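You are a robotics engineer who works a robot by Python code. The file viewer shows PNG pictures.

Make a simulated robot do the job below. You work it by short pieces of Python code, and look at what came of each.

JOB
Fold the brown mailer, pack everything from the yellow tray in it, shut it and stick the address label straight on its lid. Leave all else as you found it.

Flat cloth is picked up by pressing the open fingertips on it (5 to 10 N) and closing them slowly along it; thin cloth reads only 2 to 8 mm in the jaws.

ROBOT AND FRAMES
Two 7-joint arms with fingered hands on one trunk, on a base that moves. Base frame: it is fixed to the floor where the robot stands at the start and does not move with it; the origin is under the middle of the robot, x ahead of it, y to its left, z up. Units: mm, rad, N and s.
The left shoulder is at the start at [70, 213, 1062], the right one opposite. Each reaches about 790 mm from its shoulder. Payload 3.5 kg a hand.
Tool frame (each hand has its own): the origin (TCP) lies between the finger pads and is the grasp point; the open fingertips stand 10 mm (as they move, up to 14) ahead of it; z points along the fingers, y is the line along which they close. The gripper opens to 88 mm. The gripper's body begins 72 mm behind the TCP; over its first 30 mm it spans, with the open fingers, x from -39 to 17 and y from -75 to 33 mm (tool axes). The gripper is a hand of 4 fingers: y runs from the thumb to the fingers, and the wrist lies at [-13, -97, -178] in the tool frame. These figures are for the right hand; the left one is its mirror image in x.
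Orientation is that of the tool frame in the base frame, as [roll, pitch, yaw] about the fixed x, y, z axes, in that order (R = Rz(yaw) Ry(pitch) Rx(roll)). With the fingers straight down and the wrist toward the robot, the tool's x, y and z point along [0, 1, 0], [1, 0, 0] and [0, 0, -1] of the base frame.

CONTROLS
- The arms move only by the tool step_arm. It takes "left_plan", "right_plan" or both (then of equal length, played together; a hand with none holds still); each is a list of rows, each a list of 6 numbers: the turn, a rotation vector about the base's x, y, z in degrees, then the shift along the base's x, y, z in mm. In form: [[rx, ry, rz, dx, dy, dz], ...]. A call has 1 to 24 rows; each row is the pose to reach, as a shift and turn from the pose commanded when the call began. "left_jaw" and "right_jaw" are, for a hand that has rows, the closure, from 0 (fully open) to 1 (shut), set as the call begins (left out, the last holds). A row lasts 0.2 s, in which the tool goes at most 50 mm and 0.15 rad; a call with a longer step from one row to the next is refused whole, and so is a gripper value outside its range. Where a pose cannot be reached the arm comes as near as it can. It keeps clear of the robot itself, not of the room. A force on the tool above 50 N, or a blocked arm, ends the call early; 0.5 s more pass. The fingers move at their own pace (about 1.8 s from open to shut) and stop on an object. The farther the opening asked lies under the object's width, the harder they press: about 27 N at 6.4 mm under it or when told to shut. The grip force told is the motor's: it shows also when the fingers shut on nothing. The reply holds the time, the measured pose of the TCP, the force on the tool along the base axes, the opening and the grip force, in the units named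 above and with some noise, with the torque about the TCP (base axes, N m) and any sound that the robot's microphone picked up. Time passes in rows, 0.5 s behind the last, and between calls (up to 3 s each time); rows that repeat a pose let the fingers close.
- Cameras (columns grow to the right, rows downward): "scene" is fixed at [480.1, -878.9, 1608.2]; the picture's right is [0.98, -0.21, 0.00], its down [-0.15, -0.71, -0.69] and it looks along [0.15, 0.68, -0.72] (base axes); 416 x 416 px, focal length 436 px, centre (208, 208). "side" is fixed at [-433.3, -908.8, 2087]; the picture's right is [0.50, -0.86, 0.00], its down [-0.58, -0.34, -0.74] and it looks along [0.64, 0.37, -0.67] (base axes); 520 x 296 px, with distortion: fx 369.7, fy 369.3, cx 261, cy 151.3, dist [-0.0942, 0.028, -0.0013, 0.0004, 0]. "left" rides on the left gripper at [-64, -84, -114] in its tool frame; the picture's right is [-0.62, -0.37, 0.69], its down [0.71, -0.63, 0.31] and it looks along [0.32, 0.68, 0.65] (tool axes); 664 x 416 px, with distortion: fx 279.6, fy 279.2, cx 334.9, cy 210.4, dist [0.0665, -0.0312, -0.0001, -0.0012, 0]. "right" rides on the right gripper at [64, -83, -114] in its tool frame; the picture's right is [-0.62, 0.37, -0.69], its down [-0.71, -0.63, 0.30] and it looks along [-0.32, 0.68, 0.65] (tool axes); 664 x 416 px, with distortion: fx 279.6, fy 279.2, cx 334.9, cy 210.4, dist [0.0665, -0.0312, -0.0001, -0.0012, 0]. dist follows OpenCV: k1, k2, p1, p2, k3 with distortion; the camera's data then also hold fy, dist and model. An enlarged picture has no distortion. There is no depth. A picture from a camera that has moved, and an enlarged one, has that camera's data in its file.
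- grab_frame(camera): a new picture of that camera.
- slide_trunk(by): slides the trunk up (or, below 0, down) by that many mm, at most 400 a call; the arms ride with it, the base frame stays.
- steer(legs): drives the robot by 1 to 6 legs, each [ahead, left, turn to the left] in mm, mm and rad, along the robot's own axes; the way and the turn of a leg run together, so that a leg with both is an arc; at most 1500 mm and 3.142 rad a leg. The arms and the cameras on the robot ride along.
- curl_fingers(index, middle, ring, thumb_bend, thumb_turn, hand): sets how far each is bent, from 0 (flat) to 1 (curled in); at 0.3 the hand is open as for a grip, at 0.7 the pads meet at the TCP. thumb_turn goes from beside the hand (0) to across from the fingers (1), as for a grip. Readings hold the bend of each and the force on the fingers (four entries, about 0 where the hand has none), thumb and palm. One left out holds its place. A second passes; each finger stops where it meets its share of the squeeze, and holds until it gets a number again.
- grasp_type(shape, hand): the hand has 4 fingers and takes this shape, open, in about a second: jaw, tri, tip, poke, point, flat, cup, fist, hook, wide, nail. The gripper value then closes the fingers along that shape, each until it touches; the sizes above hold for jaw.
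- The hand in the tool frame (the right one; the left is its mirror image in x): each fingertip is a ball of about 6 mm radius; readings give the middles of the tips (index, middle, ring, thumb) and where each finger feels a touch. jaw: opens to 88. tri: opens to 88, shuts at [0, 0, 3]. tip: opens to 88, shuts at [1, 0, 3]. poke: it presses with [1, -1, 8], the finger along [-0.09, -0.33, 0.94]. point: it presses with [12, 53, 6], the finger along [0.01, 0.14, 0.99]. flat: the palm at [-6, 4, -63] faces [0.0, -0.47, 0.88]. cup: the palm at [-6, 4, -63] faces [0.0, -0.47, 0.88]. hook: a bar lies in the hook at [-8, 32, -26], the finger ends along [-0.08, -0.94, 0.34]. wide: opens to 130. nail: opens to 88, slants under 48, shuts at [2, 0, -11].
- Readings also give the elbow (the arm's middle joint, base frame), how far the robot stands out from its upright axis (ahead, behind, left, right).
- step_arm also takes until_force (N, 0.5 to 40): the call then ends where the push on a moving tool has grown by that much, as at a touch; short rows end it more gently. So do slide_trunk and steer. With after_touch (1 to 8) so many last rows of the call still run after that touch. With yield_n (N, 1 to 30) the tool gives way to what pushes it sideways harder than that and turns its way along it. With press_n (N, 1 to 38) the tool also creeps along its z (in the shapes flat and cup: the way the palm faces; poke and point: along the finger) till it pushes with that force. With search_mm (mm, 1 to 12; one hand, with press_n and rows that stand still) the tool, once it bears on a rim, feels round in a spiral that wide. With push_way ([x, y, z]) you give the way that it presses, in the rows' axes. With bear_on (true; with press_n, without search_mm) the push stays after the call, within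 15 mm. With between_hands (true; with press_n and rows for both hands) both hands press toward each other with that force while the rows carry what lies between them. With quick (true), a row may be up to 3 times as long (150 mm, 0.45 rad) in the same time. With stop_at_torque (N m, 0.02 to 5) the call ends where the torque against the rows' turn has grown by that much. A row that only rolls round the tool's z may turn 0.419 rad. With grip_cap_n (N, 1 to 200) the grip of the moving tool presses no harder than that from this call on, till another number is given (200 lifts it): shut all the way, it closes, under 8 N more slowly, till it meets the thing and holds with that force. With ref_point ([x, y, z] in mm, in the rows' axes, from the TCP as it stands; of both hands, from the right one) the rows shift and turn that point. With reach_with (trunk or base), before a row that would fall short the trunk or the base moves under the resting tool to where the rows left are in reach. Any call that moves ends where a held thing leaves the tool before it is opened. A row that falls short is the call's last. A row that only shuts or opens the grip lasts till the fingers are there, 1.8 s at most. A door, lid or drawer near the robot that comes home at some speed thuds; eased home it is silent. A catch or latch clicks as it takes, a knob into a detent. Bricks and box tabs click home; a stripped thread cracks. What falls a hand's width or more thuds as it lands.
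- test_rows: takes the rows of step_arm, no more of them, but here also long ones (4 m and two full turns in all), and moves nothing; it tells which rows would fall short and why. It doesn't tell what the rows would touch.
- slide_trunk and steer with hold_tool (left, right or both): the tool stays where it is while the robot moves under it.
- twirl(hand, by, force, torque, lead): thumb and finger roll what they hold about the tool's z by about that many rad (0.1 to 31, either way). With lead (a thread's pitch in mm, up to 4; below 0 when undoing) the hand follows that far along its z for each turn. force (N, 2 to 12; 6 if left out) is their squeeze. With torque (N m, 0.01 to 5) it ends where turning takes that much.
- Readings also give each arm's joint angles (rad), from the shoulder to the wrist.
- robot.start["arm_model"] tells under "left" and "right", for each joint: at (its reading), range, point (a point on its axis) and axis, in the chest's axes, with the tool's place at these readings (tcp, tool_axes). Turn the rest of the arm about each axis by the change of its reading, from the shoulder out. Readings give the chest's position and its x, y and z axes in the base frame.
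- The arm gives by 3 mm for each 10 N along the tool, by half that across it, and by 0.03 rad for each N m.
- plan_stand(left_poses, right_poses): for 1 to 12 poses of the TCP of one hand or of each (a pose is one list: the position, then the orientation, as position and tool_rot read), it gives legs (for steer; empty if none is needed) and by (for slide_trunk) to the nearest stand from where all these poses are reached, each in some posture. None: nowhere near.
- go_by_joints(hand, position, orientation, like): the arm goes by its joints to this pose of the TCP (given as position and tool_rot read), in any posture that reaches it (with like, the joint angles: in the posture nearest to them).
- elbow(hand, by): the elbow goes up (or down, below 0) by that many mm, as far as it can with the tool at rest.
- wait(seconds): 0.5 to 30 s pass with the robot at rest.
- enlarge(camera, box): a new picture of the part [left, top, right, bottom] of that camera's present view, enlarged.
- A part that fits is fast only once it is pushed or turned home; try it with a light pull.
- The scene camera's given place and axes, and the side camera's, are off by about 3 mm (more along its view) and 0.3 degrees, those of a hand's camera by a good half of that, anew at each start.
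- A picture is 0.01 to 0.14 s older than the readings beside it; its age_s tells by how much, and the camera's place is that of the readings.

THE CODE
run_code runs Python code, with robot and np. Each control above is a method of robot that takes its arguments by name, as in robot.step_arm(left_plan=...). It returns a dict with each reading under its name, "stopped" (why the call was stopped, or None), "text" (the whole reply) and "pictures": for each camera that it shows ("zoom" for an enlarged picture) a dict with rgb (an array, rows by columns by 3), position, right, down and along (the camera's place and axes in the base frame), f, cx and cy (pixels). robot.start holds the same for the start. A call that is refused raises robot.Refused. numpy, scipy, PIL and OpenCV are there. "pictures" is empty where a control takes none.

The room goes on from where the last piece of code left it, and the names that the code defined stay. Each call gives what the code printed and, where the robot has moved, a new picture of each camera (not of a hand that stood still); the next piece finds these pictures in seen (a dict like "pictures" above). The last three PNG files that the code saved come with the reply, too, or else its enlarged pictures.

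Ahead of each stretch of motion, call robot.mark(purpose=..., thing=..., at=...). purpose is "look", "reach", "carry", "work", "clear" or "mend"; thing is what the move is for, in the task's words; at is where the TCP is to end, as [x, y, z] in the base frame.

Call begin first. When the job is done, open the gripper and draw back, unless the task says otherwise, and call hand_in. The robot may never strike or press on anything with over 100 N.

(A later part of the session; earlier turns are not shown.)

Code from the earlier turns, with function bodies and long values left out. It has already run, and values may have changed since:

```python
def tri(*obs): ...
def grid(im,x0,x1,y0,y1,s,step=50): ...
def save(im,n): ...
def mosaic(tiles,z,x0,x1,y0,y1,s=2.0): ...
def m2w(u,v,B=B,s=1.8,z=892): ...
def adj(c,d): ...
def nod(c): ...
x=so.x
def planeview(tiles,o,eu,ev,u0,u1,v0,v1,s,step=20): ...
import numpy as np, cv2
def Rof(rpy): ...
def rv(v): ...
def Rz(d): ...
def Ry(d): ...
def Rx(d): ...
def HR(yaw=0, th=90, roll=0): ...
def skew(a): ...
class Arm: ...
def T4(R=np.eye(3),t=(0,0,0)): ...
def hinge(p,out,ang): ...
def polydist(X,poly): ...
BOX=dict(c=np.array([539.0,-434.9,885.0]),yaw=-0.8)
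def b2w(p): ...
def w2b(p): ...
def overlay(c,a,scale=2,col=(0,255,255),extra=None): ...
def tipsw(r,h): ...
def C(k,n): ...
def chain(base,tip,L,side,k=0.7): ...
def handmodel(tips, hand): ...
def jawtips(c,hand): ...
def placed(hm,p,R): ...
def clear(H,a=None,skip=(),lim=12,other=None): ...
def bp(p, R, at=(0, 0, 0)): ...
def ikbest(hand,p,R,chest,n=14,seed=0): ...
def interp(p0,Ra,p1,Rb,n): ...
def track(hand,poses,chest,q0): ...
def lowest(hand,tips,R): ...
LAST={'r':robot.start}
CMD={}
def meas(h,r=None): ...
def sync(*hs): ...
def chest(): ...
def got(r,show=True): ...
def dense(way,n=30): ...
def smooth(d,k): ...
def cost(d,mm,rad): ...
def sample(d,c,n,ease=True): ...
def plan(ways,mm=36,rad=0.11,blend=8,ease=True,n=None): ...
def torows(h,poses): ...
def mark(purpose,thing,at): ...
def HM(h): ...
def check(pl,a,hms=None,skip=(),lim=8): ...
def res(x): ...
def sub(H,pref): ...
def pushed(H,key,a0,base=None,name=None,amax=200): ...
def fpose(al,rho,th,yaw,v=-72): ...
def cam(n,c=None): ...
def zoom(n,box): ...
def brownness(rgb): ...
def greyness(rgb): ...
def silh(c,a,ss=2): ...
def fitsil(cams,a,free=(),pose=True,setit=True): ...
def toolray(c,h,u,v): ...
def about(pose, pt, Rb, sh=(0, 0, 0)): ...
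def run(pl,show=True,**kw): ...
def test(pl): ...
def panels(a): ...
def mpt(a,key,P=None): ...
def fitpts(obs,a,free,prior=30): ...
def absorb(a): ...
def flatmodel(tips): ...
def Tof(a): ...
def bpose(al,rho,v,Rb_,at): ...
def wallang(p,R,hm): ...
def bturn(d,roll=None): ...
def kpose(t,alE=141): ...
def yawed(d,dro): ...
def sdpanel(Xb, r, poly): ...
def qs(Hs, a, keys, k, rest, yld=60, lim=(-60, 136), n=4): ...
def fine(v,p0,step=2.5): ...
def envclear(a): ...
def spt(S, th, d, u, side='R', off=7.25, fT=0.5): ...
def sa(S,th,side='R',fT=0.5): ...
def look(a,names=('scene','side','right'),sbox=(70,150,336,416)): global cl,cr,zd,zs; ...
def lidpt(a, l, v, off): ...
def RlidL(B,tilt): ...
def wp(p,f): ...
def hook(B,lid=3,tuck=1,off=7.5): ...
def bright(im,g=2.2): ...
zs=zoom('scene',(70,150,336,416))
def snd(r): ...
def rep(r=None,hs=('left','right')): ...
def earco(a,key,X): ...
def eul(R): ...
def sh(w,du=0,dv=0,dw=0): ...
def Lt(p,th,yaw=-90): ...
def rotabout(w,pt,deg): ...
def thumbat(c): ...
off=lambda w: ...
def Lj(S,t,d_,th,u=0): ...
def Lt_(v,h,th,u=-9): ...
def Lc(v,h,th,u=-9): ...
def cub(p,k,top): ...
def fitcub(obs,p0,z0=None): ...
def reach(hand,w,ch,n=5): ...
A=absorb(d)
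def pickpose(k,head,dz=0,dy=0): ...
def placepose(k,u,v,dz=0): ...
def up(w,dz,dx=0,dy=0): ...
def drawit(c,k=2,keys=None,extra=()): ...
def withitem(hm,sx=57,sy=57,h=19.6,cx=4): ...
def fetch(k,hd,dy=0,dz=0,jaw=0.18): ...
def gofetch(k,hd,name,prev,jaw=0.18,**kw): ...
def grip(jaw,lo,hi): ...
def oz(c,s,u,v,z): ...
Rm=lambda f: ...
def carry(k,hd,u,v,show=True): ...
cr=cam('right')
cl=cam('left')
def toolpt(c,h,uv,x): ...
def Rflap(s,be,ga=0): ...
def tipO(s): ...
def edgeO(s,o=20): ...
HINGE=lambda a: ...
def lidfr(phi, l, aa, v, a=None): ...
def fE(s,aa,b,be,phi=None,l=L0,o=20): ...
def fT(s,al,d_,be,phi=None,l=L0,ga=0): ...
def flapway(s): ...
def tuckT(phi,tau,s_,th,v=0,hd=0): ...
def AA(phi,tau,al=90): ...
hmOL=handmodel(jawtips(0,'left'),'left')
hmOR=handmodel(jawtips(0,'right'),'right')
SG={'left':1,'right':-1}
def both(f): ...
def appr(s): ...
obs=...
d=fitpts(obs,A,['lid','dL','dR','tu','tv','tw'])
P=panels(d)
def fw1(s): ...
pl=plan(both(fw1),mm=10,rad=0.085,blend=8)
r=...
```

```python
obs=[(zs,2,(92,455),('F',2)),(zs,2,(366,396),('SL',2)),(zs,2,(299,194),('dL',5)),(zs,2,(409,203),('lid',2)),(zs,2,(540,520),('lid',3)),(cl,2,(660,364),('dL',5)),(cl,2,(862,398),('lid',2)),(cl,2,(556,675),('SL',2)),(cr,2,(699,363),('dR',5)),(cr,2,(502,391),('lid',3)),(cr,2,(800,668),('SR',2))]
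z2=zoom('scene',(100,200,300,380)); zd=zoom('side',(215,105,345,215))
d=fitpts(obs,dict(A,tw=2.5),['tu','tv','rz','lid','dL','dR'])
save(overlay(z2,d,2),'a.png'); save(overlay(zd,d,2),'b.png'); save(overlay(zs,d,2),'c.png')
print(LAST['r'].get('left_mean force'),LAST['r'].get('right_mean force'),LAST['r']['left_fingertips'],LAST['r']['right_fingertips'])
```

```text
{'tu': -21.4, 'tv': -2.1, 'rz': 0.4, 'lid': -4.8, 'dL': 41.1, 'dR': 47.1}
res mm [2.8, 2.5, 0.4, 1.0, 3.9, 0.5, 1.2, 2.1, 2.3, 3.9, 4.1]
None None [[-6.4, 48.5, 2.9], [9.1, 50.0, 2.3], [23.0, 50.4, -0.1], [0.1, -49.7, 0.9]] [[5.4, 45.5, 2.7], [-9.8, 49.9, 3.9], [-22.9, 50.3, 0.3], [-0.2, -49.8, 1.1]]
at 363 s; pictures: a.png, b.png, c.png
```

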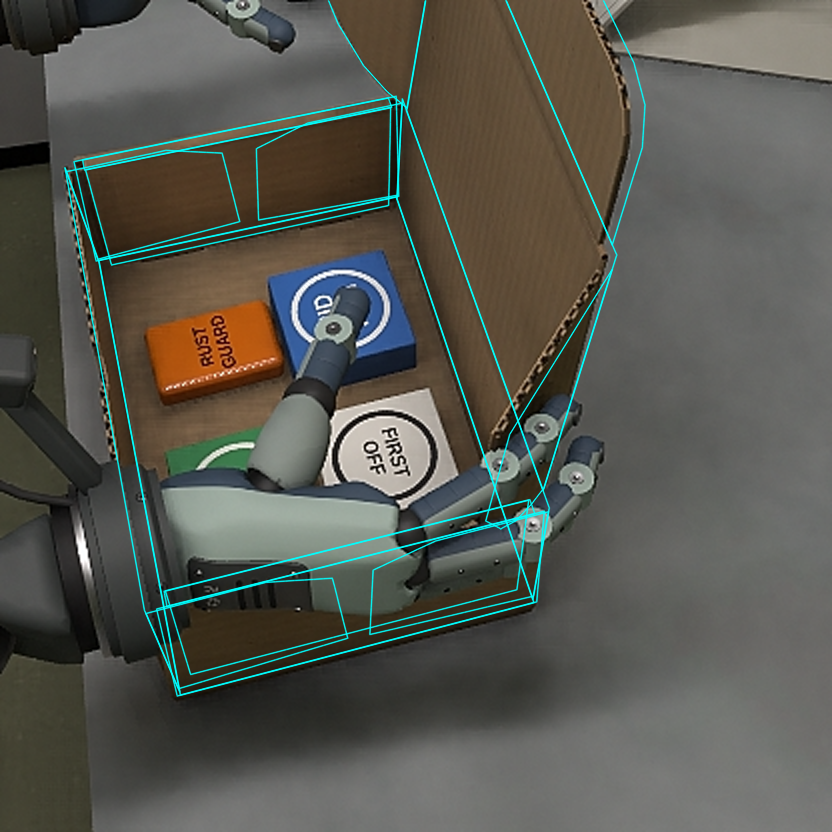

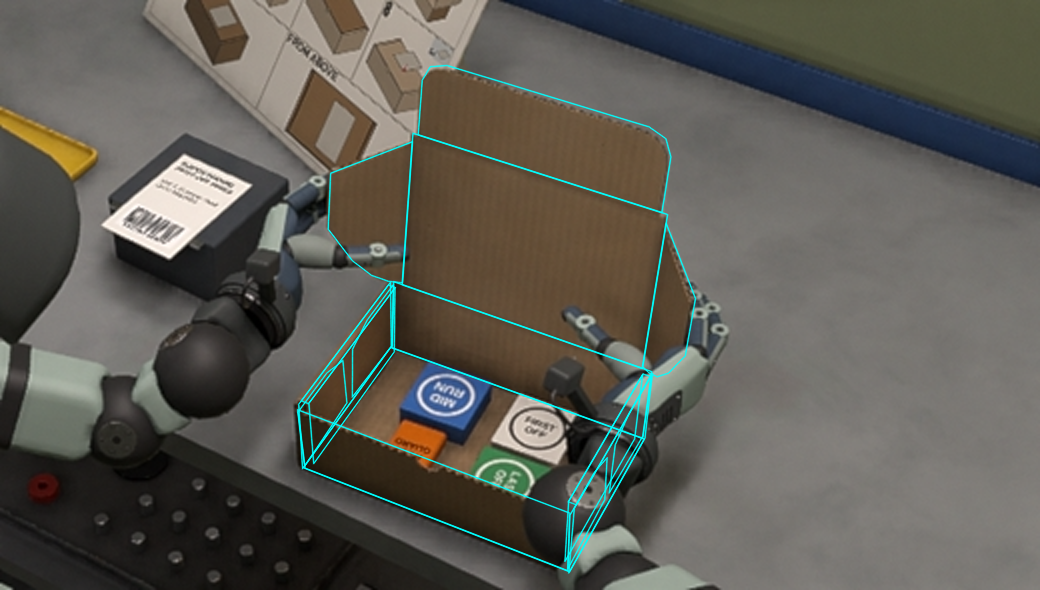

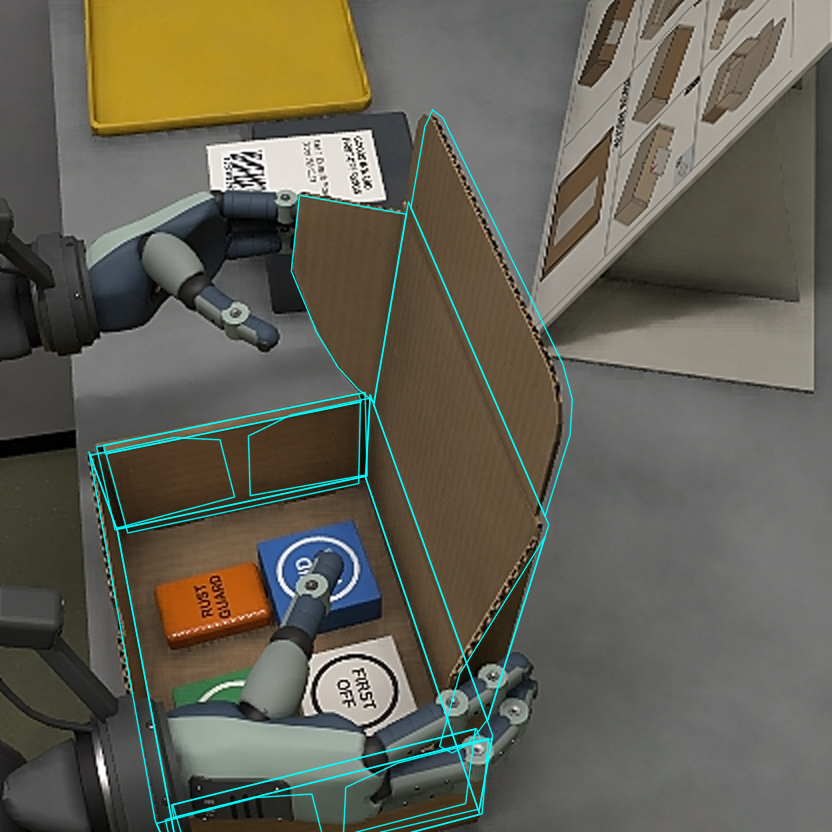

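```python
d.pop('tw'); A=absorb(d); A['tw']=0
def lidco(phi,W):
    q=w2b(W)-HINGE(A); f=np.radians(phi); return np.array([q@[-np.cos(f),0,np.sin(f)],q@[-np.sin(f),0,-np.cos(f)],abs(q[1])-107.6]).round(1)
for h,s in SG.items():
    p,R=CMD[h]; pm,Rm_=meas(h); print(h,lidco(97.8,p+R@edgeO(s,27)),lidco(97.8,pm+Rm_@edgeO(s,27)),pm-p)
PH=96; LL=95
def fw2(s): return [fE(s,56,33,37,PH,LL,27),fE(s,62,19,37,PH,LL,27),fT(s,90,38,37,PH,LL),fT(s,104,38,37,PH-2,LL)]
for (phi,al),w,o in zip([(PH,60),(PH,73),(PH,90),(PH-2,104)],fw2(1),fw2(-1)):
    print(al,w2b(w[0]).round(0),clear(placed(hmOL,*w),AA(phi,0,al),(),14,placed(hmOR,*o)))
print(w2b(CMD['left'][0]).round(0))
```

```text
BOX {'c': array([ 517.7, -410.1,  881. ]), 'yaw': 3.4}
left [89.8 39.7 48. ] [90.7 39.5 51.5] [0.5 3.5 0.7]
right [89.5 41.9 44.5] [90.3 44.6 42.7] [-2.5  1.7  1. ]
60 [ 31. 100. 183.] {'dL': ('middle2', 2.0)}
73 [ 25.  86. 184.] {'dL': ('index3', -1.8)}
90 [ 21.  76. 181.] {'dL': ('index3', -0.7)}
104 [ 17.  67. 180.] {'dL': ('middle3', -0.7)}
[ 48. 116. 177.]
at 363 s; pictures: none, as the robot has not moved
```

```python
LL=91
def fw2(s): return [fE(s,55,33,37,PH,LL,27),fE(s,61,19,37,PH,LL,27),fT(s,90,38,37,PH-2,LL),fT(s,104,38,37,PH-6,LL)]
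pl=plan(both(fw2),mm=8,rad=0.085,blend=8); print(len(pl['left']))
if test(pl):
    mark('work','both dust flaps of the mailer',pl['right'][-1][0])
    r=run(pl)
print(r.get('left_touch'),r.get('right_touch'))
A.update(dL=102,dR=102,lid=3)
look(A,('scene','left','right'),(90,130,310,380))
```

```text
8
test: every row is in reach
t 366.8 stopped: None | []
  left box [ 12.4  67.6 173.4] rpy [ -92.9   89.9 -126.3] F [ 0.6  3.6 -0.9] w 78.7 ff [2.7, 0.0, 0.0, 0.0, 0.1, 0.0] q [1.13, 0.42, 1.34, 1.7, -1.38, 1.06, -1.07]
  right box [  8.6 -65.9 174.2] rpy [-117.4  -89.7  -22.3] F [-0.1 -3.6  0.2] w 85.2 ff [2.4, 0.0, 0.0, 0.0, 0.1, 0.0] q [1.43, 0.51, 0.99, 1.76, -1.1, 1.09, -0.52]
[[-4.9, 42.0, 6.6], None, None, None] [[5.4, 39.6, 7.7], None, None, None]
at 368 s; pictures: scene, right, left, side, a.png, b.png, c.png
```

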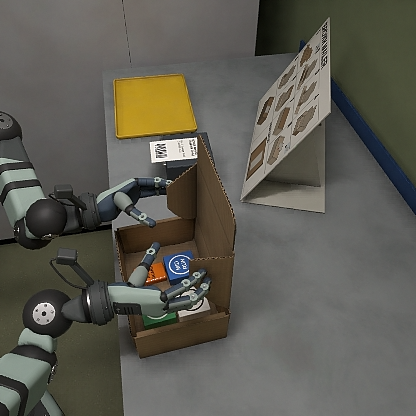

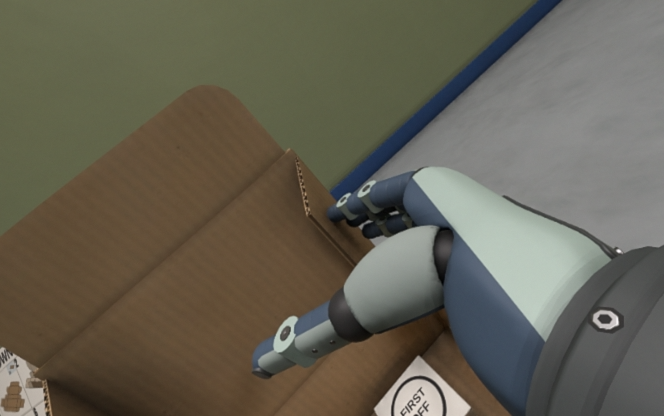

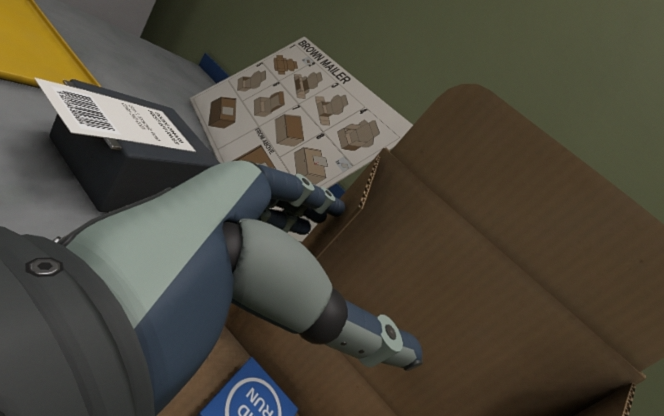

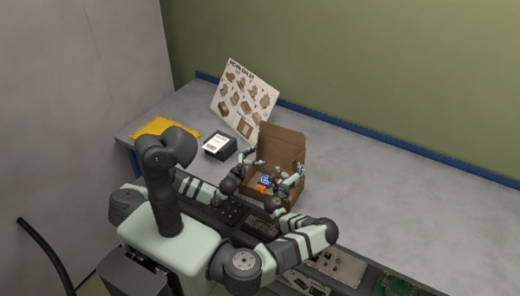

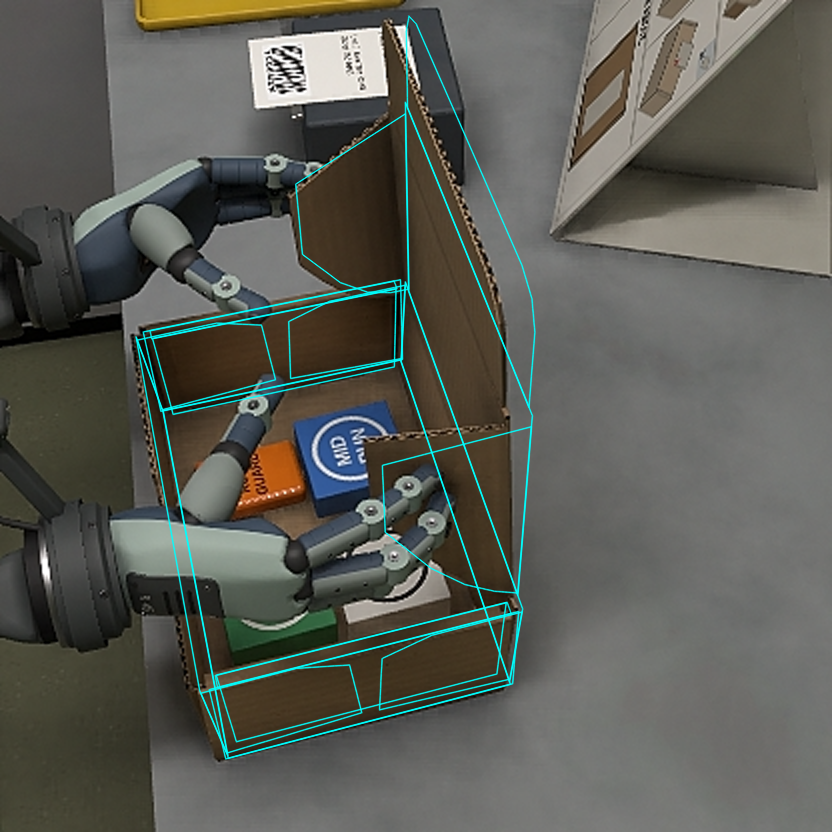

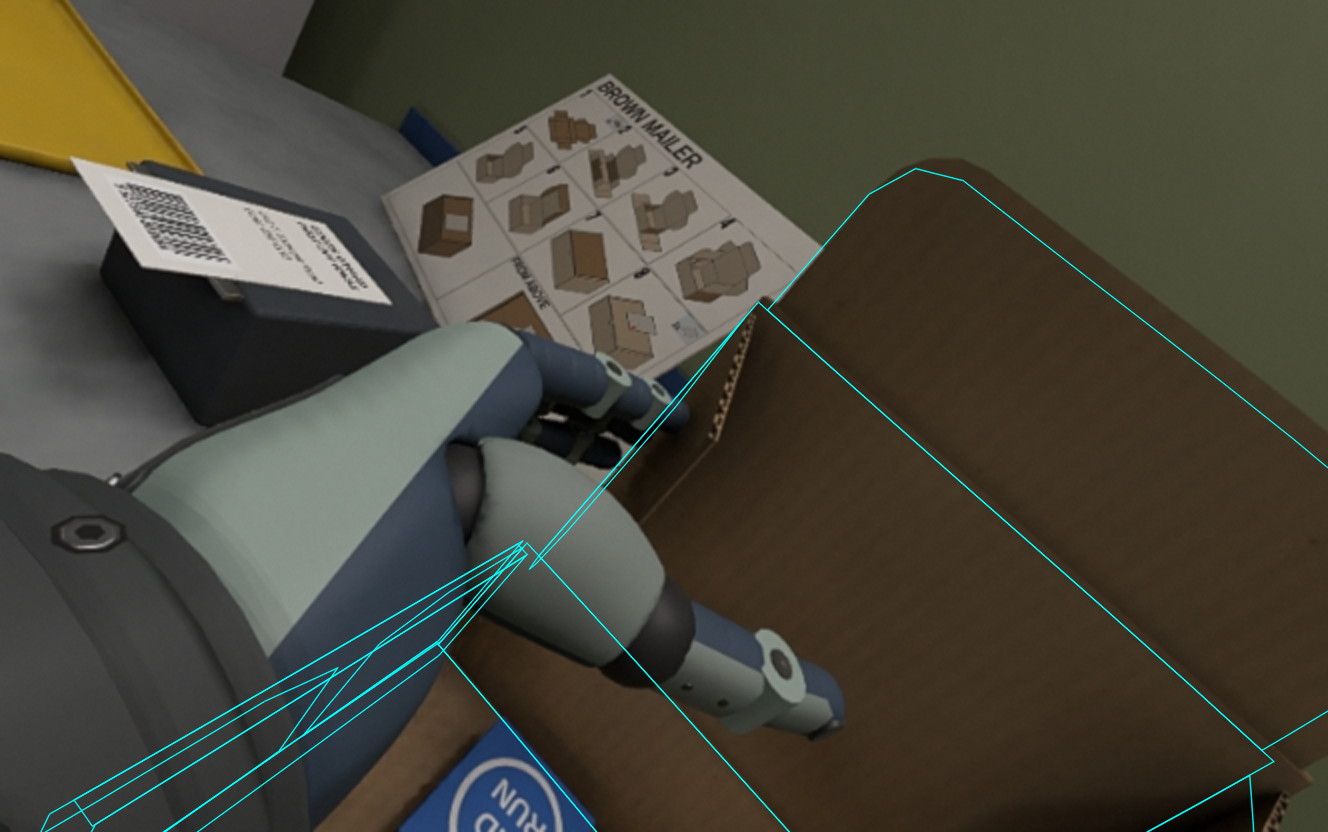

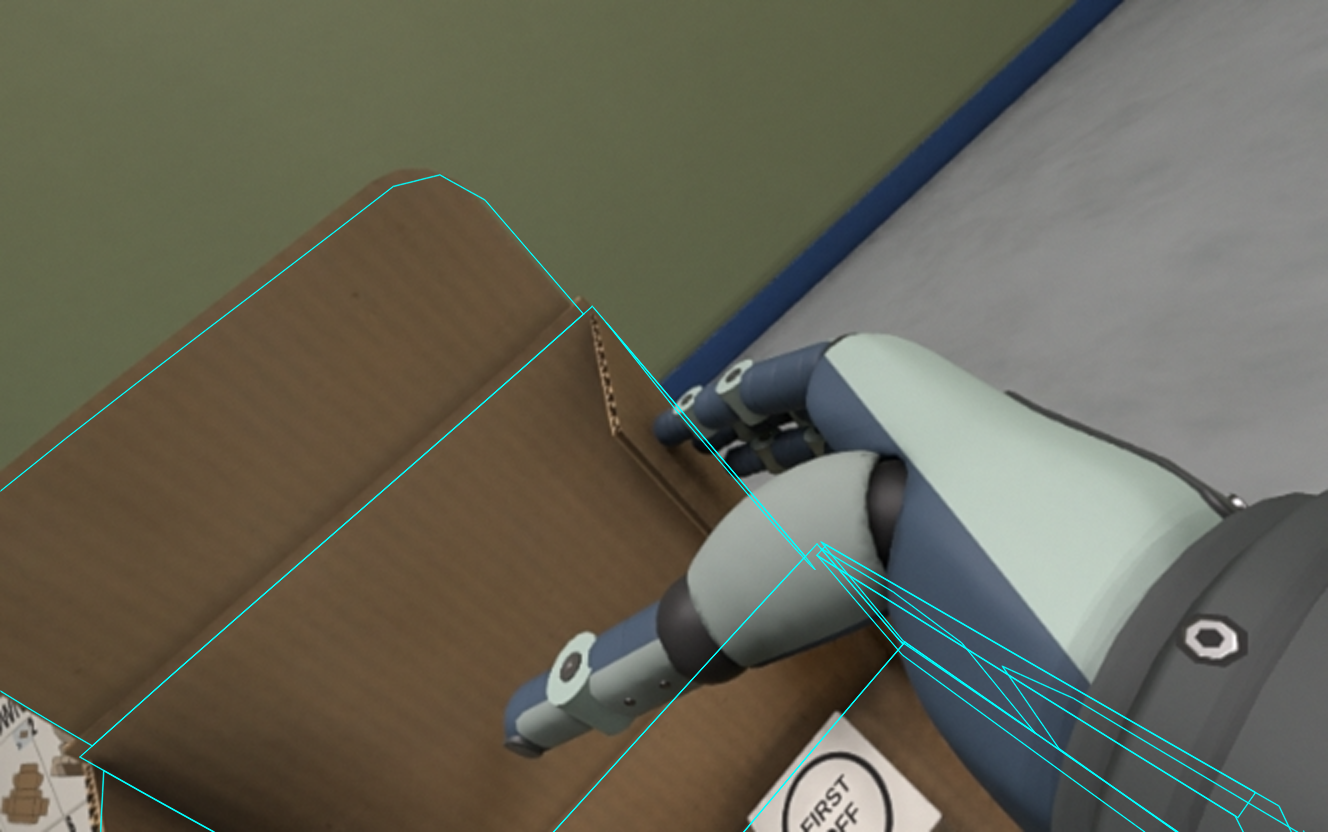

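```python
obs=[(zs,2,(291,194),('dL',5)),(zs,2,(364,440),('dR',5)),(zs,2,(506,412),('lid',3)),(zs,2,(391,112),('lid',2)),(zs,2,(220,759),('SR',0)),(zs,2,(512,684),('SR',1)),(zs,2,(141,328),('SL',3)),(cl,2,(714,440),('dL',5)),(cl,2,(765,299),('lid',2)),(cr,2,(616,432),('dR',5)),(cr,2,(580,299),('lid',3))]
d=fitpts(obs,dict(A,tw=2),['tu','tv','rz','lid','dL','dR'])
print(LAST['r']['left_fingertips'],LAST['r']['right_fingertips'],LAST['r']['left_bend'],LAST['r']['right_bend'])
d.pop('tw'); A=absorb(d); A['tw']=0
phi=180-A['B']-A['lid']
for h in SG: print(h,phi,[lidco(phi,t) for t in tipsw(LAST['r'],h)])
save(overlay(zs,A,2),'a.png')
```

```text
{'tu': -2.0, 'tv': -0.3, 'rz': -0.4, 'lid': 5.5, 'dL': 112.2, 'dR': 116.6}
res mm [3.7, 2.4, 3.9, 5.0, 0.7, 2.2, 1.0, 3.9, 2.2, 8.3, 5.6]
[[-5.2, 44.5, 3.1], [9.1, 50.0, 2.3], [23.0, 50.4, -0.1], [0.1, -49.7, 0.9]] [[4.4, 42.2, 4.0], [-9.8, 49.9, 3.9], [-22.9, 50.3, 0.3], [-0.1, -50.7, 1.0]] [0.35, 0.3, 0.3, 0.36, 0.97] [0.36, 0.3, 0.3, 0.3, 0.97]
BOX {'c': array([ 515.8, -410.5,  881. ]), 'yaw': 3.0}
left 87.5 [array([106.4,  33.2,  -5.6]), array([92. , 31.2, -0.8]), array([78.1, 33.5,  1. ]), array([103.8,  91.1, -80.1])]
right 87.5 [array([106.4,  36.2, -10.9]), array([92. , 32.3, -4.8]), array([79. , 35.6, -2.3]), array([104.9,  95.1, -83. ])]
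at 368 s; pictures: a.png
```

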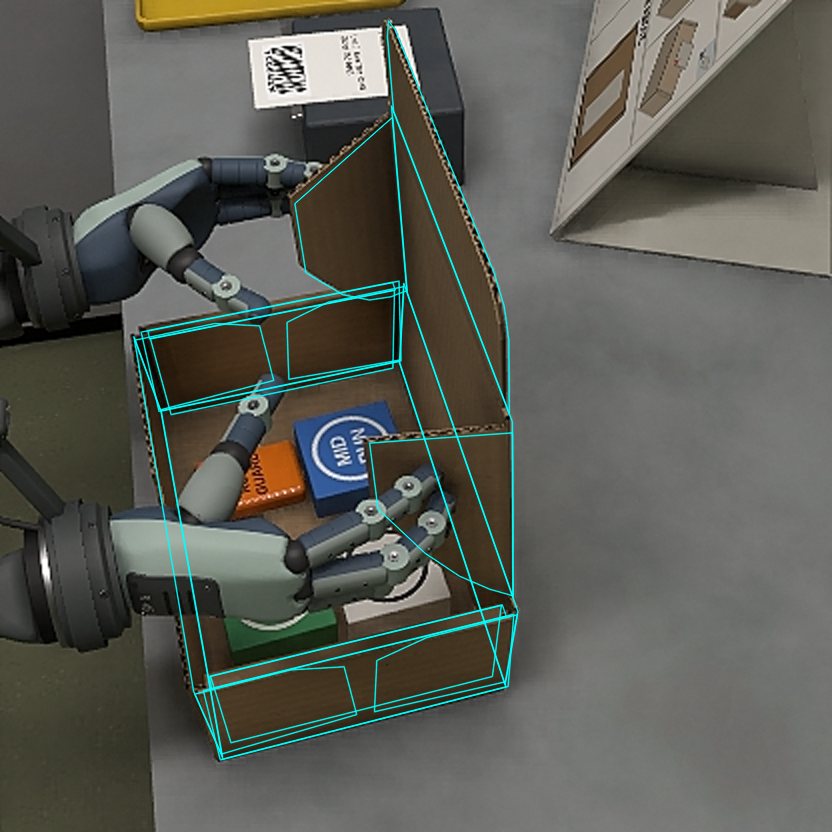

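```python
phi0=87.5
base0={h:CMD[h] for h in SG}; tip0={h:CMD[h][0]+CMD[h][1]@np.array(LAST['r'][h+'_fingertips'][0]) for h in SG}
def desc(h,phi,ga,out=0,back=0):
    s=SG[h]; dl=Rz(BOX['yaw'])@(lidfr(phi,106,34.5,0)-lidfr(phi0,106,34.5,0)+[back,s*out,0]); Q=Rz(BOX['yaw'])@Ry(ga)@Rz(-BOX['yaw'])
    p,R=base0[h]; return (tip0[h]+dl+Q@(p-tip0[h]),Q@R)
DS=[(78,3,1,0),(68,7,2,0),(58,11,3,3),(50,14,3.5,7),(42,16,4,11)]
pl=plan({h:[desc(h,*x) for x in DS] for h in SG},mm=10,rad=0.08,blend=8); print(len(pl['left']))
for h in SG:
    tr=track(h,pl[h],chest(),LAST['r'][h+'_joint angles']); print(h,max(k[1] for k in tr),min(k[3] for k in tr),tr[-1][0])
print(test(pl))
print(clear(placed(hmOL,*pl['left'][-1]),dict(AA(42,0,108),tu=0),('dL',),20,placed(hmOR,*pl['right'][-1])))
```

```text
8
left 0.013434531466716335 0.028928604515794154 [ 0.7  0.4  1.8  1.9 -1.4  1.1 -1.6]
right 0.0032072756605032947 0.3777070679961194 [ 1.3  0.7  1.2  2.  -0.7  1.2 -0.4]
test: every row is in reach
True
{'lid': ('index3', 19.2), 'eFL': ('ring2', 16.8), 'SL': ('ring3', 11.3), 'TL': ('ring3', 10.5), 'IL': ('ring3', 10.5)}
at 370 s; pictures: scene, side
```

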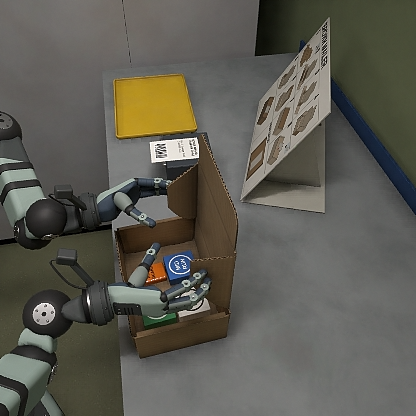

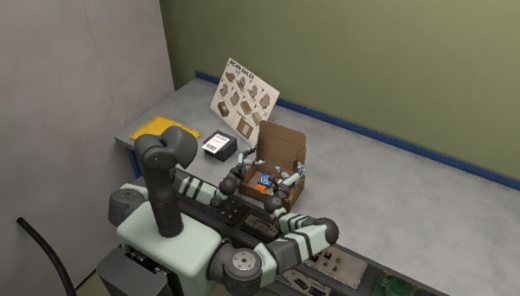

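```python
mark('work','lid of the mailer, with the dust flaps inside',pl['right'][-1][0])
r=run(pl)
print(r.get('left_touch'),r.get('right_touch'),r['left_bend'],r['right_bend'])
A.update(lid=180-A['B']-42,dL=106,dR=106)
look(A,('scene','left','right'),(80,160,290,380))
```

```text
t 373.3 stopped: None | []
  left box [-39.4  70.3 123.5] rpy [-143.1   74.1 -176.8] F [ 0.1 -0.2  0. ] w 80.7 ff [0.0, 0.0, 0.0, 0.0, 0.1, 0.0] q [0.73, 0.37, 1.78, 1.92, -1.44, 1.08, -1.59]
  right box [-38.7 -69.1 124.4] rpy [-143.4  -74.1    3.8] F [-0.  -0.4  0.4] w 86.4 ff [0.0, 0.0, 0.0, 0.0, 0.0, 0.0] q [1.33, 0.66, 1.15, 2.0, -0.76, 1.22, -0.42]
None None [0.3, 0.3, 0.3, 0.36, 0.97] [0.3, 0.3, 0.3, 0.29, 0.97]
at 375 s; pictures: scene, right, left, side, a.png, b.png, c.png
```

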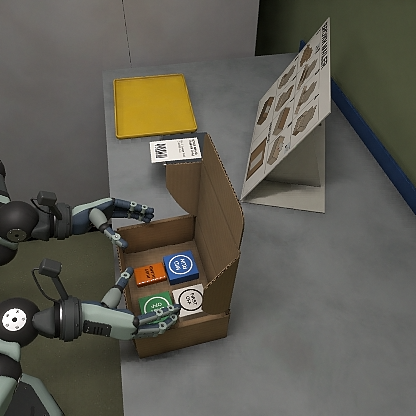

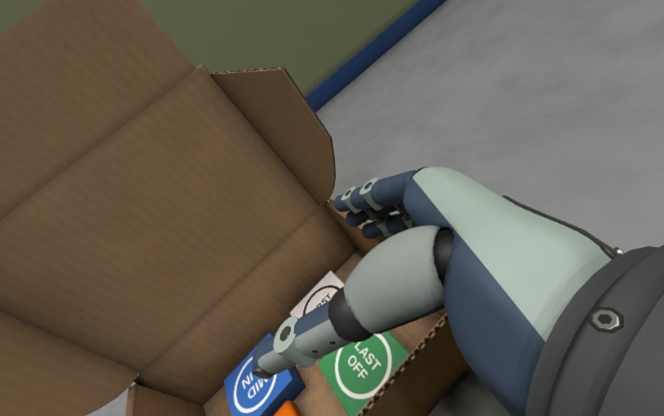

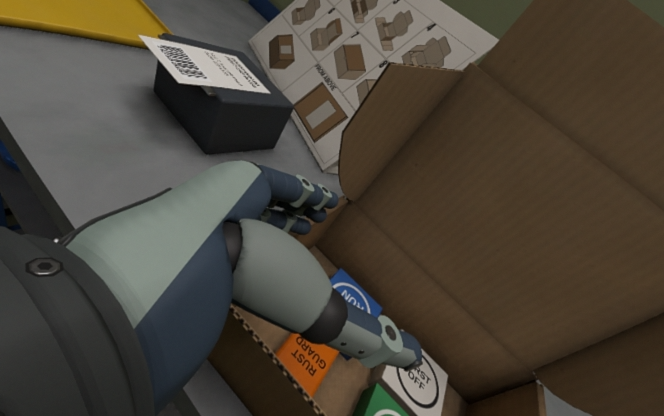

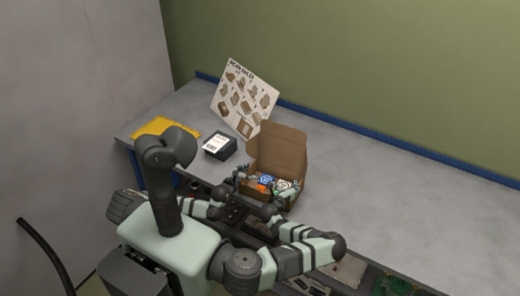

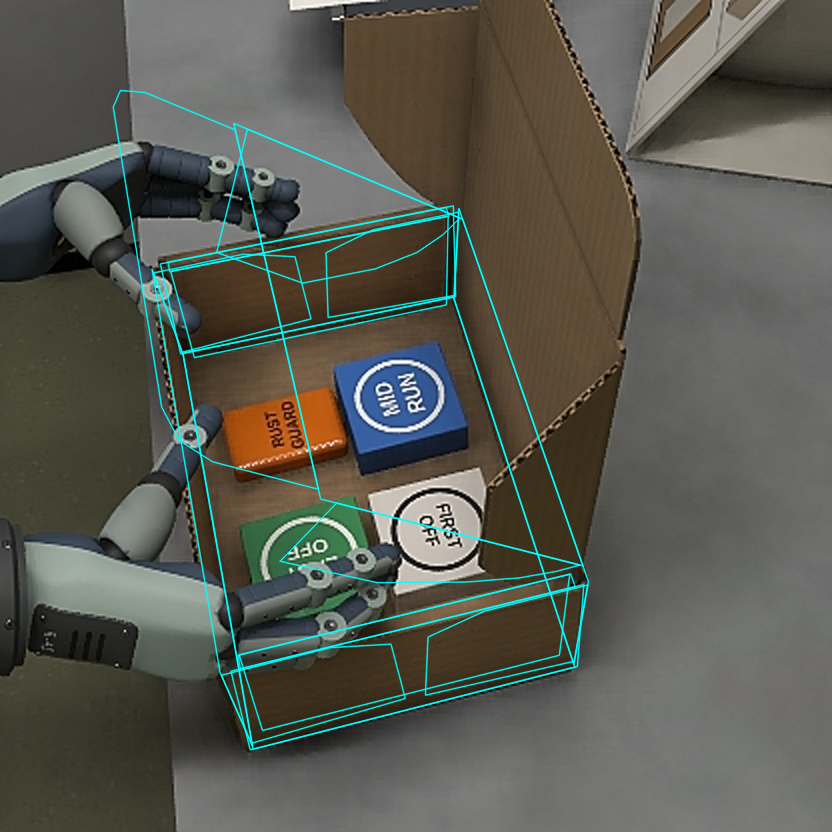

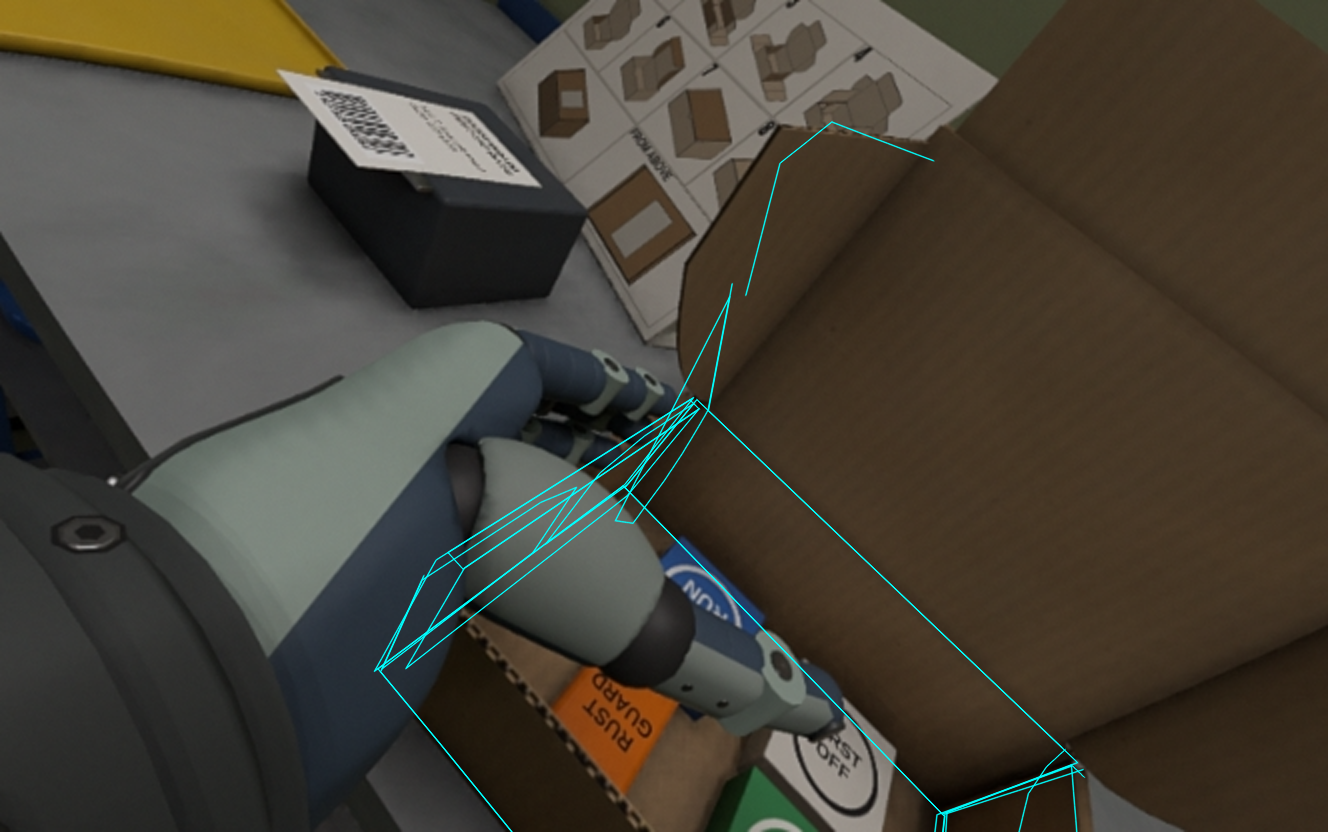

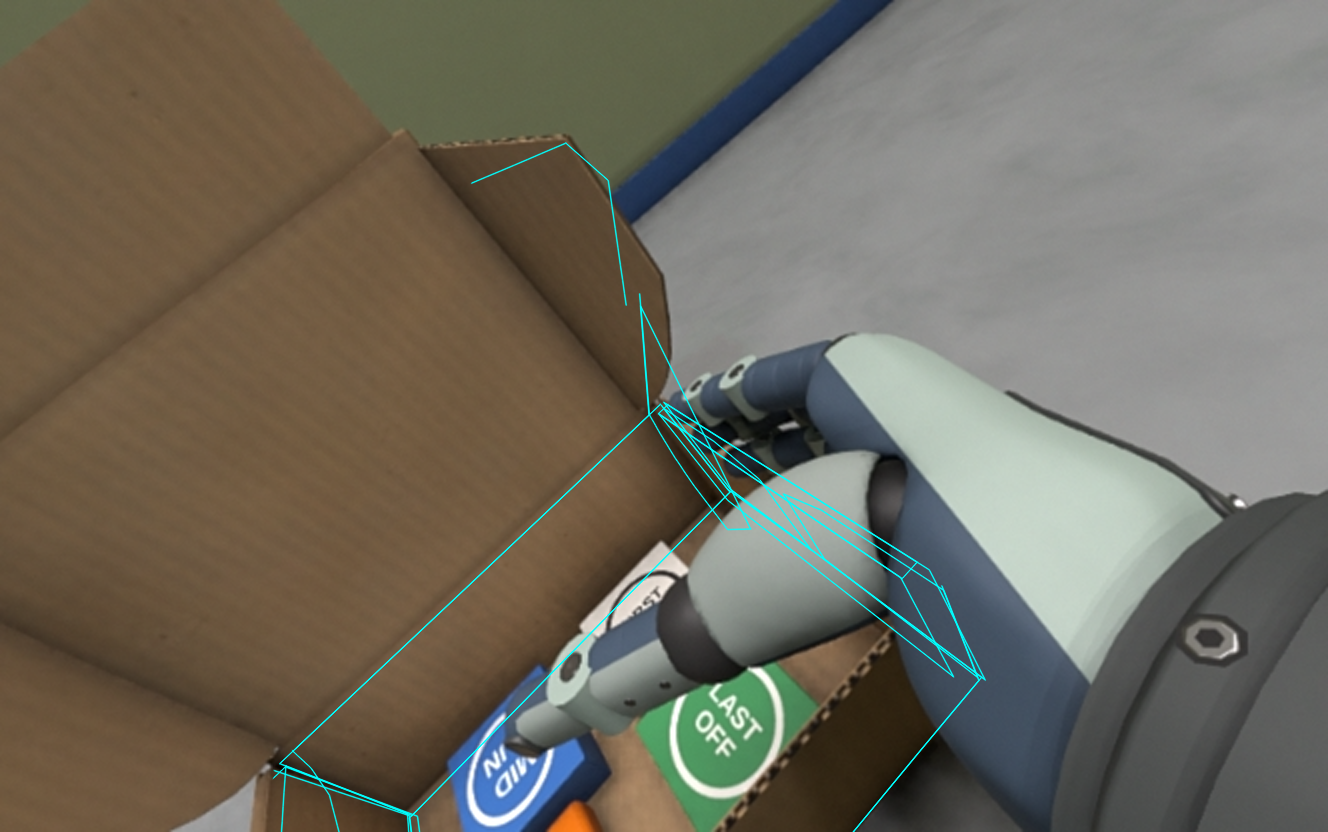

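```python
zs=zoom('scene',(110,120,290,380)); zd=zoom('side',(215,105,345,215))
obs=[(cl,2,(778,127),('dL',5)),(cl,2,(685,264),('dL',4)),(cl,2,(945,127),('lid',2)),(cr,2,(567,136),('dR',5)),(cr,2,(663,275),('dR',4)),(cr,2,(402,130),('lid',3)),(cl,2,(1085,770),('SR',2)),(cr,2,(258,775),('SL',2))]
z0_=zoom('scene',(80,160,290,380))
obs+=[(z0_,2,(345,17),('dL',5)),(z0_,2,(345,100),('dL',4)),(z0_,2,(622,344),('lid',3)),(z0_,2,(489,488),('dR',5)),(z0_,2,(482,568),('dR',4)),(z0_,2,(250,748),('SR',0)),(z0_,2,(577,666),('SR',1)),(z0_,2,(160,258),('SL',3))]
d=fitpts(obs,dict(A,tw=2,lid=0,dL=55,dR=55),['tu','tv','rz','lid','dL','dR'])
d.pop('tw'); A=absorb(d); A['tw']=0
save(overlay(zs,A,2),'a.png'); save(overlay(zd,A,2),'b.png')
```

```text
{'tu': -0.6, 'tv': 1.2, 'rz': 0.1, 'lid': -1.6, 'dL': 60.5, 'dR': 63.0}
res mm [0.5, 0.9, 0.4, 4.1, 3.6, 5.3, 1.7, 3.9, 0.4, 1.1, 2.8, 1.3, 0.9, 1.6, 2.2, 1.5]
BOX {'c': array([ 515.1, -409.4,  881. ]), 'yaw': 3.1}
at 377 s; pictures: a.png, b.png
```

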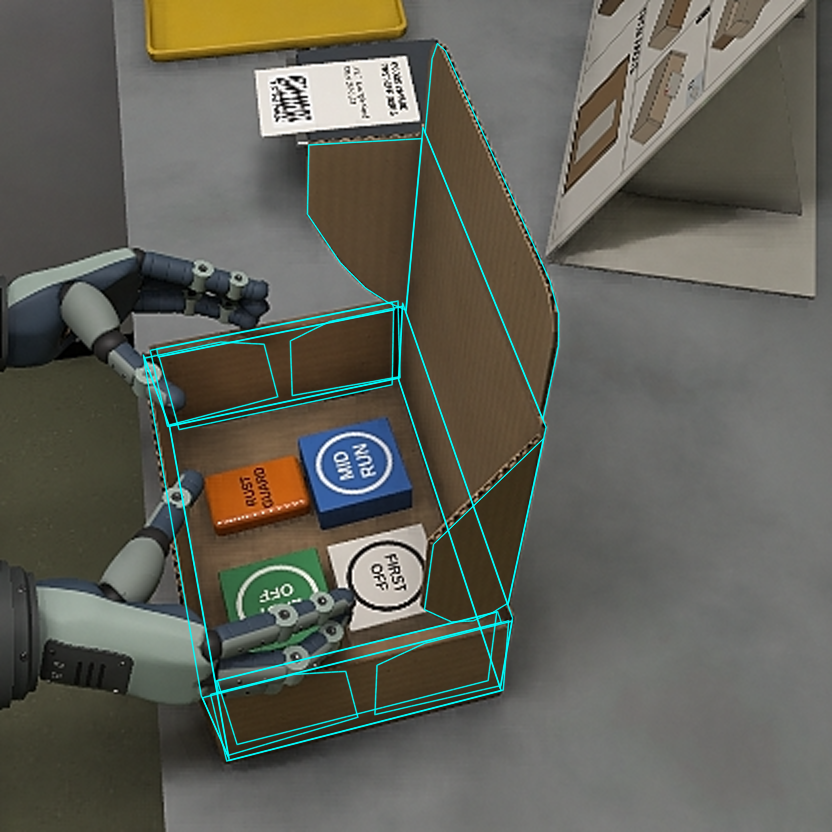

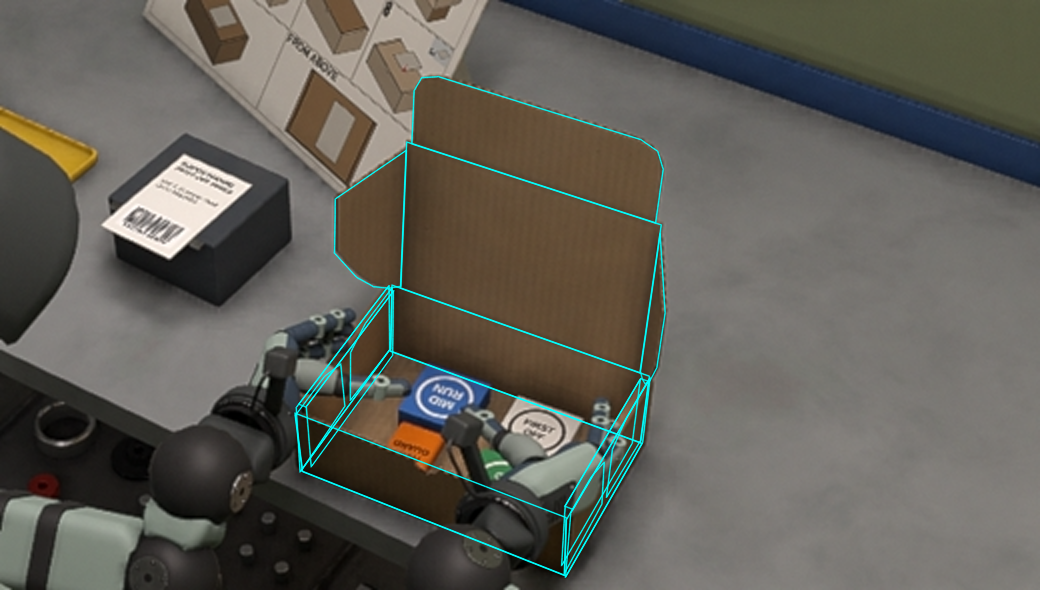

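```python
CJ=0.57
def jt(s,c): return jawtips(c,'left' if s==1 else 'right')
hmK={h:handmodel(jawtips(CJ,h),h) for h in SG}
PH0=180-A['B']-A['lid']
def corner(s,phi,l=112,aa=41,b=2.7,be=107,k=1.0,back=0):
    return bp(lidfr(phi,l,aa,s*(107.6+b))+[back,0,0],Ry(-(90-phi)*k)@Rflap(s,be),jt(s,CJ)[3])
for s,h in ((1,'left'),):
    for phi in (PH0,70,50,33):
        w=corner(s,phi); print(phi,[lidco(phi,w[0]+w[1]@t).tolist() for t in jt(s,CJ)],clear(placed(hmK[h],*w),AA(phi,0,97),(),14))
for be in (107,100):
  for h,s in SG.items():
    print(be,h,[None if (x:=reach(h,corner(s,phi,be=be),chest(),4)) is None else float(x) for phi in (PH0,70,50,33)])
```

```text
94.6 [[117.0, -6.7, -12.3], [103.0, -7.0, -12.9], [89.0, -7.8, -10.0], [112.0, 41.0, 2.7]] {'lid': ('index3', -0.5), 'dL': ('thumb3', -0.0)}
70 [[117.0, -6.7, -12.3], [103.0, -7.0, -12.9], [89.0, -7.8, -10.0], [112.0, 41.0, 2.7]] {'lid': ('index3', -0.5), 'dL': ('thumb3', -0.0)}
50 [[117.0, -6.7, -12.3], [103.0, -7.0, -12.9], [89.0, -7.8, -10.0], [112.0, 41.0, 2.7]] {'lid': ('index3', -0.5), 'dL': ('thumb3', -0.0), 'label': ('wrist', 9.7)}
33 [[117.0, -6.7, -12.3], [103.0, -7.0, -12.9], [89.0, -7.8, -10.0], [112.0, 41.0, 2.7]] {'lid': ('index3', -0.5), 'dL': ('thumb3', -0.0), 'label': ('wrist', 4.6)}
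107 left [0.37, 0.73, 0.75, 0.74]
107 right [None, 0.43, 0.56, 0.45]
100 left [0.73, 0.69, 0.71, 0.66]
100 right [0.19, 0.7, 0.66, 0.49]
at 377 s; pictures: none, as the robot has not moved
```

```python
def corner(s,phi,l=108,aa=41,b=1.2,be=103,k=1.0,back=0,el=20):
    Rl=Rx(s*el)@Rflap(s,be)
    return bp(lidfr(phi,l,aa,s*(107.6+b))+[back,0,0],Ry(-(90-phi)*k)@Rl,jt(s,CJ)[3])
for s,h in ((1,'left'),(-1,'right')):
    for phi in (PH0,70,50,33):
        w=corner(s,phi); print(h,phi,[lidco(phi,w[0]+w[1]@t).tolist() for t in jt(s,CJ)],w2b(w[0]+w[1]@[13*s,-97,-178]).round(0),clear(placed(hmK[h],*w),AA(phi,0,99),(),20),reach(h,w,chest(),4))
```

```text
left 94.6 [[108.7, -7.6, -11.5], [95.4, -7.9, -7.2], [83.2, -8.6, 0.4], [108.0, 41.0, 1.2]] [ 24. 293. 240.] {'lid': ('index3', 0.4), 'dL': ('thumb3', -0.1)} 0.79
left 70 [[108.7, -7.6, -11.5], [95.4, -7.9, -7.2], [83.2, -8.6, 0.4], [108.0, 41.0, 1.2]] [-40. 293. 201.] {'lid': ('index3', 0.4), 'dL': ('thumb3', -0.1)} 0.89
left 50 [[108.7, -7.6, -11.5], [95.4, -7.9, -7.2], [83.2, -8.6, 0.4], [108.0, 41.0, 1.2]] [-77. 293. 152.] {'lid': ('index3', 0.4), 'dL': ('thumb3', -0.1)} 0.86
left 33 [[108.7, -7.6, -11.5], [95.4, -7.9, -7.2], [83.2, -8.6, 0.4], [108.0, 41.0, 1.2]] [-93. 293. 103.] {'lid': ('index3', 0.4), 'eFL': ('thumb3', 19.1), 'dL': ('thumb3', -0.1), 'SL': ('thumb3', 15.6), 'TL': ('thumb3', 15.6), 'IL': ('thumb3', 15.7)} 0.9
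right 94.6 [[108.7, -7.6, -11.5], [95.4, -7.9, -7.2], [83.2, -8.6, 0.4], [108.0, 41.0, 1.2]] [  24. -293.  240.] {'lid': ('index3', 0.4), 'dR': ('thumb3', -0.1)} 0.18
right 70 [[108.7, -7.6, -11.5], [95.4, -7.9, -7.2], [83.2, -8.6, 0.4], [108.0, 41.0, 1.2]] [ -40. -293.  201.] {'lid': ('index3', 0.4), 'dR': ('thumb3', -0.1)} 0.84
right 50 [[108.7, -7.6, -11.5], [95.4, -7.9, -7.2], [83.2, -8.6, 0.4], [108.0, 41.0, 1.2]] [ -77. -293.  152.] {'lid': ('index3', 0.4), 'dR': ('thumb3', -0.1)} 0.86
right 33 [[108.7, -7.6, -11.5], [95.4, -7.9, -7.2], [83.2, -8.6, 0.4], [108.0, 41.0, 1.2]] [ -93. -293.  103.] {'lid': ('index3', 0.4), 'eFR': ('thumb3', 19.1), 'dR': ('thumb3', -0.1), 'SR': ('thumb3', 15.6), 'TR': ('thumb3', 15.6), 'IR': ('thumb3', 15.7)} 0.86
at 377 s; pictures: none, as the robot has not moved
```

```python
def ap2(s): return [corner(s,PH0,75,105,30,66,el=10),corner(s,PH0,104,55,66,92,el=18),corner(s,PH0,112,31,48,101),corner(s,PH0,112,31,36,103)]
def fold2(s): return [corner(s,PH0,112,33,28),corner(s,PH0,112,38,16),corner(s,PH0,112,41.5,1.2)]
pl=plan(both(ap2),mm=24,rad=0.11,blend=10)
n=len(pl['left']); 
def hmat(h,i): return handmodel(jawtips(min(CJ,0.11*i*0.6),h),h)
for i in range(n):
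    c=clear(placed(hmat('left',i),*pl['left'][i]),A,(),10,placed(hmat('right',i),*pl['right'][i])); c2=clear(placed(hmat('right',i),*pl['right'][i]),A,(),10)
    if c or c2: print(i,c,c2)
c0=dict(CMD); 
for h in SG: CMD[h]=pl[h][-1]
pl2=plan(both(fold2),n=5,blend=6); CMD.update(c0)
full={h:pl[h]+pl2[h] for h in SG}; print(n,test(full))
for h in SG:
    tr=track(h,full[h],chest(),LAST['r'][h+'_joint angles']); print(h,round(max(k[1] for k in tr),1),round(min(k[3] for k in tr),2),tr[-1][0])
```

```text
2 {'dL': ('index3', 7.5)} {'dR': ('index3', 4.1)}
3 {'dL': ('index3', -2.0)} {'dR': ('index3', -0.5)}
4 {'dL': ('index3', 7.0)} {}
11 {'dL': ('thumb3', 8.4)} {}
test: right hand would fall short: row 11, 12, 13, 14, 15 (row 11: the arm is stretched; short by 5.0 mm and 0.017 rad; another posture of the arm reaches the last pose; with reach_with the robot looks for a place from which the rows are in reach)
12 False
left 0.0 0.39 [ 1.5  0.5  1.6  0.8  0.5 -0.8 -0.5]
right 18.2 0.04 [ 1.5  0.2  1.3  0.2  0.  -1.2 -0.1]
at 379 s; pictures: scene, side
```

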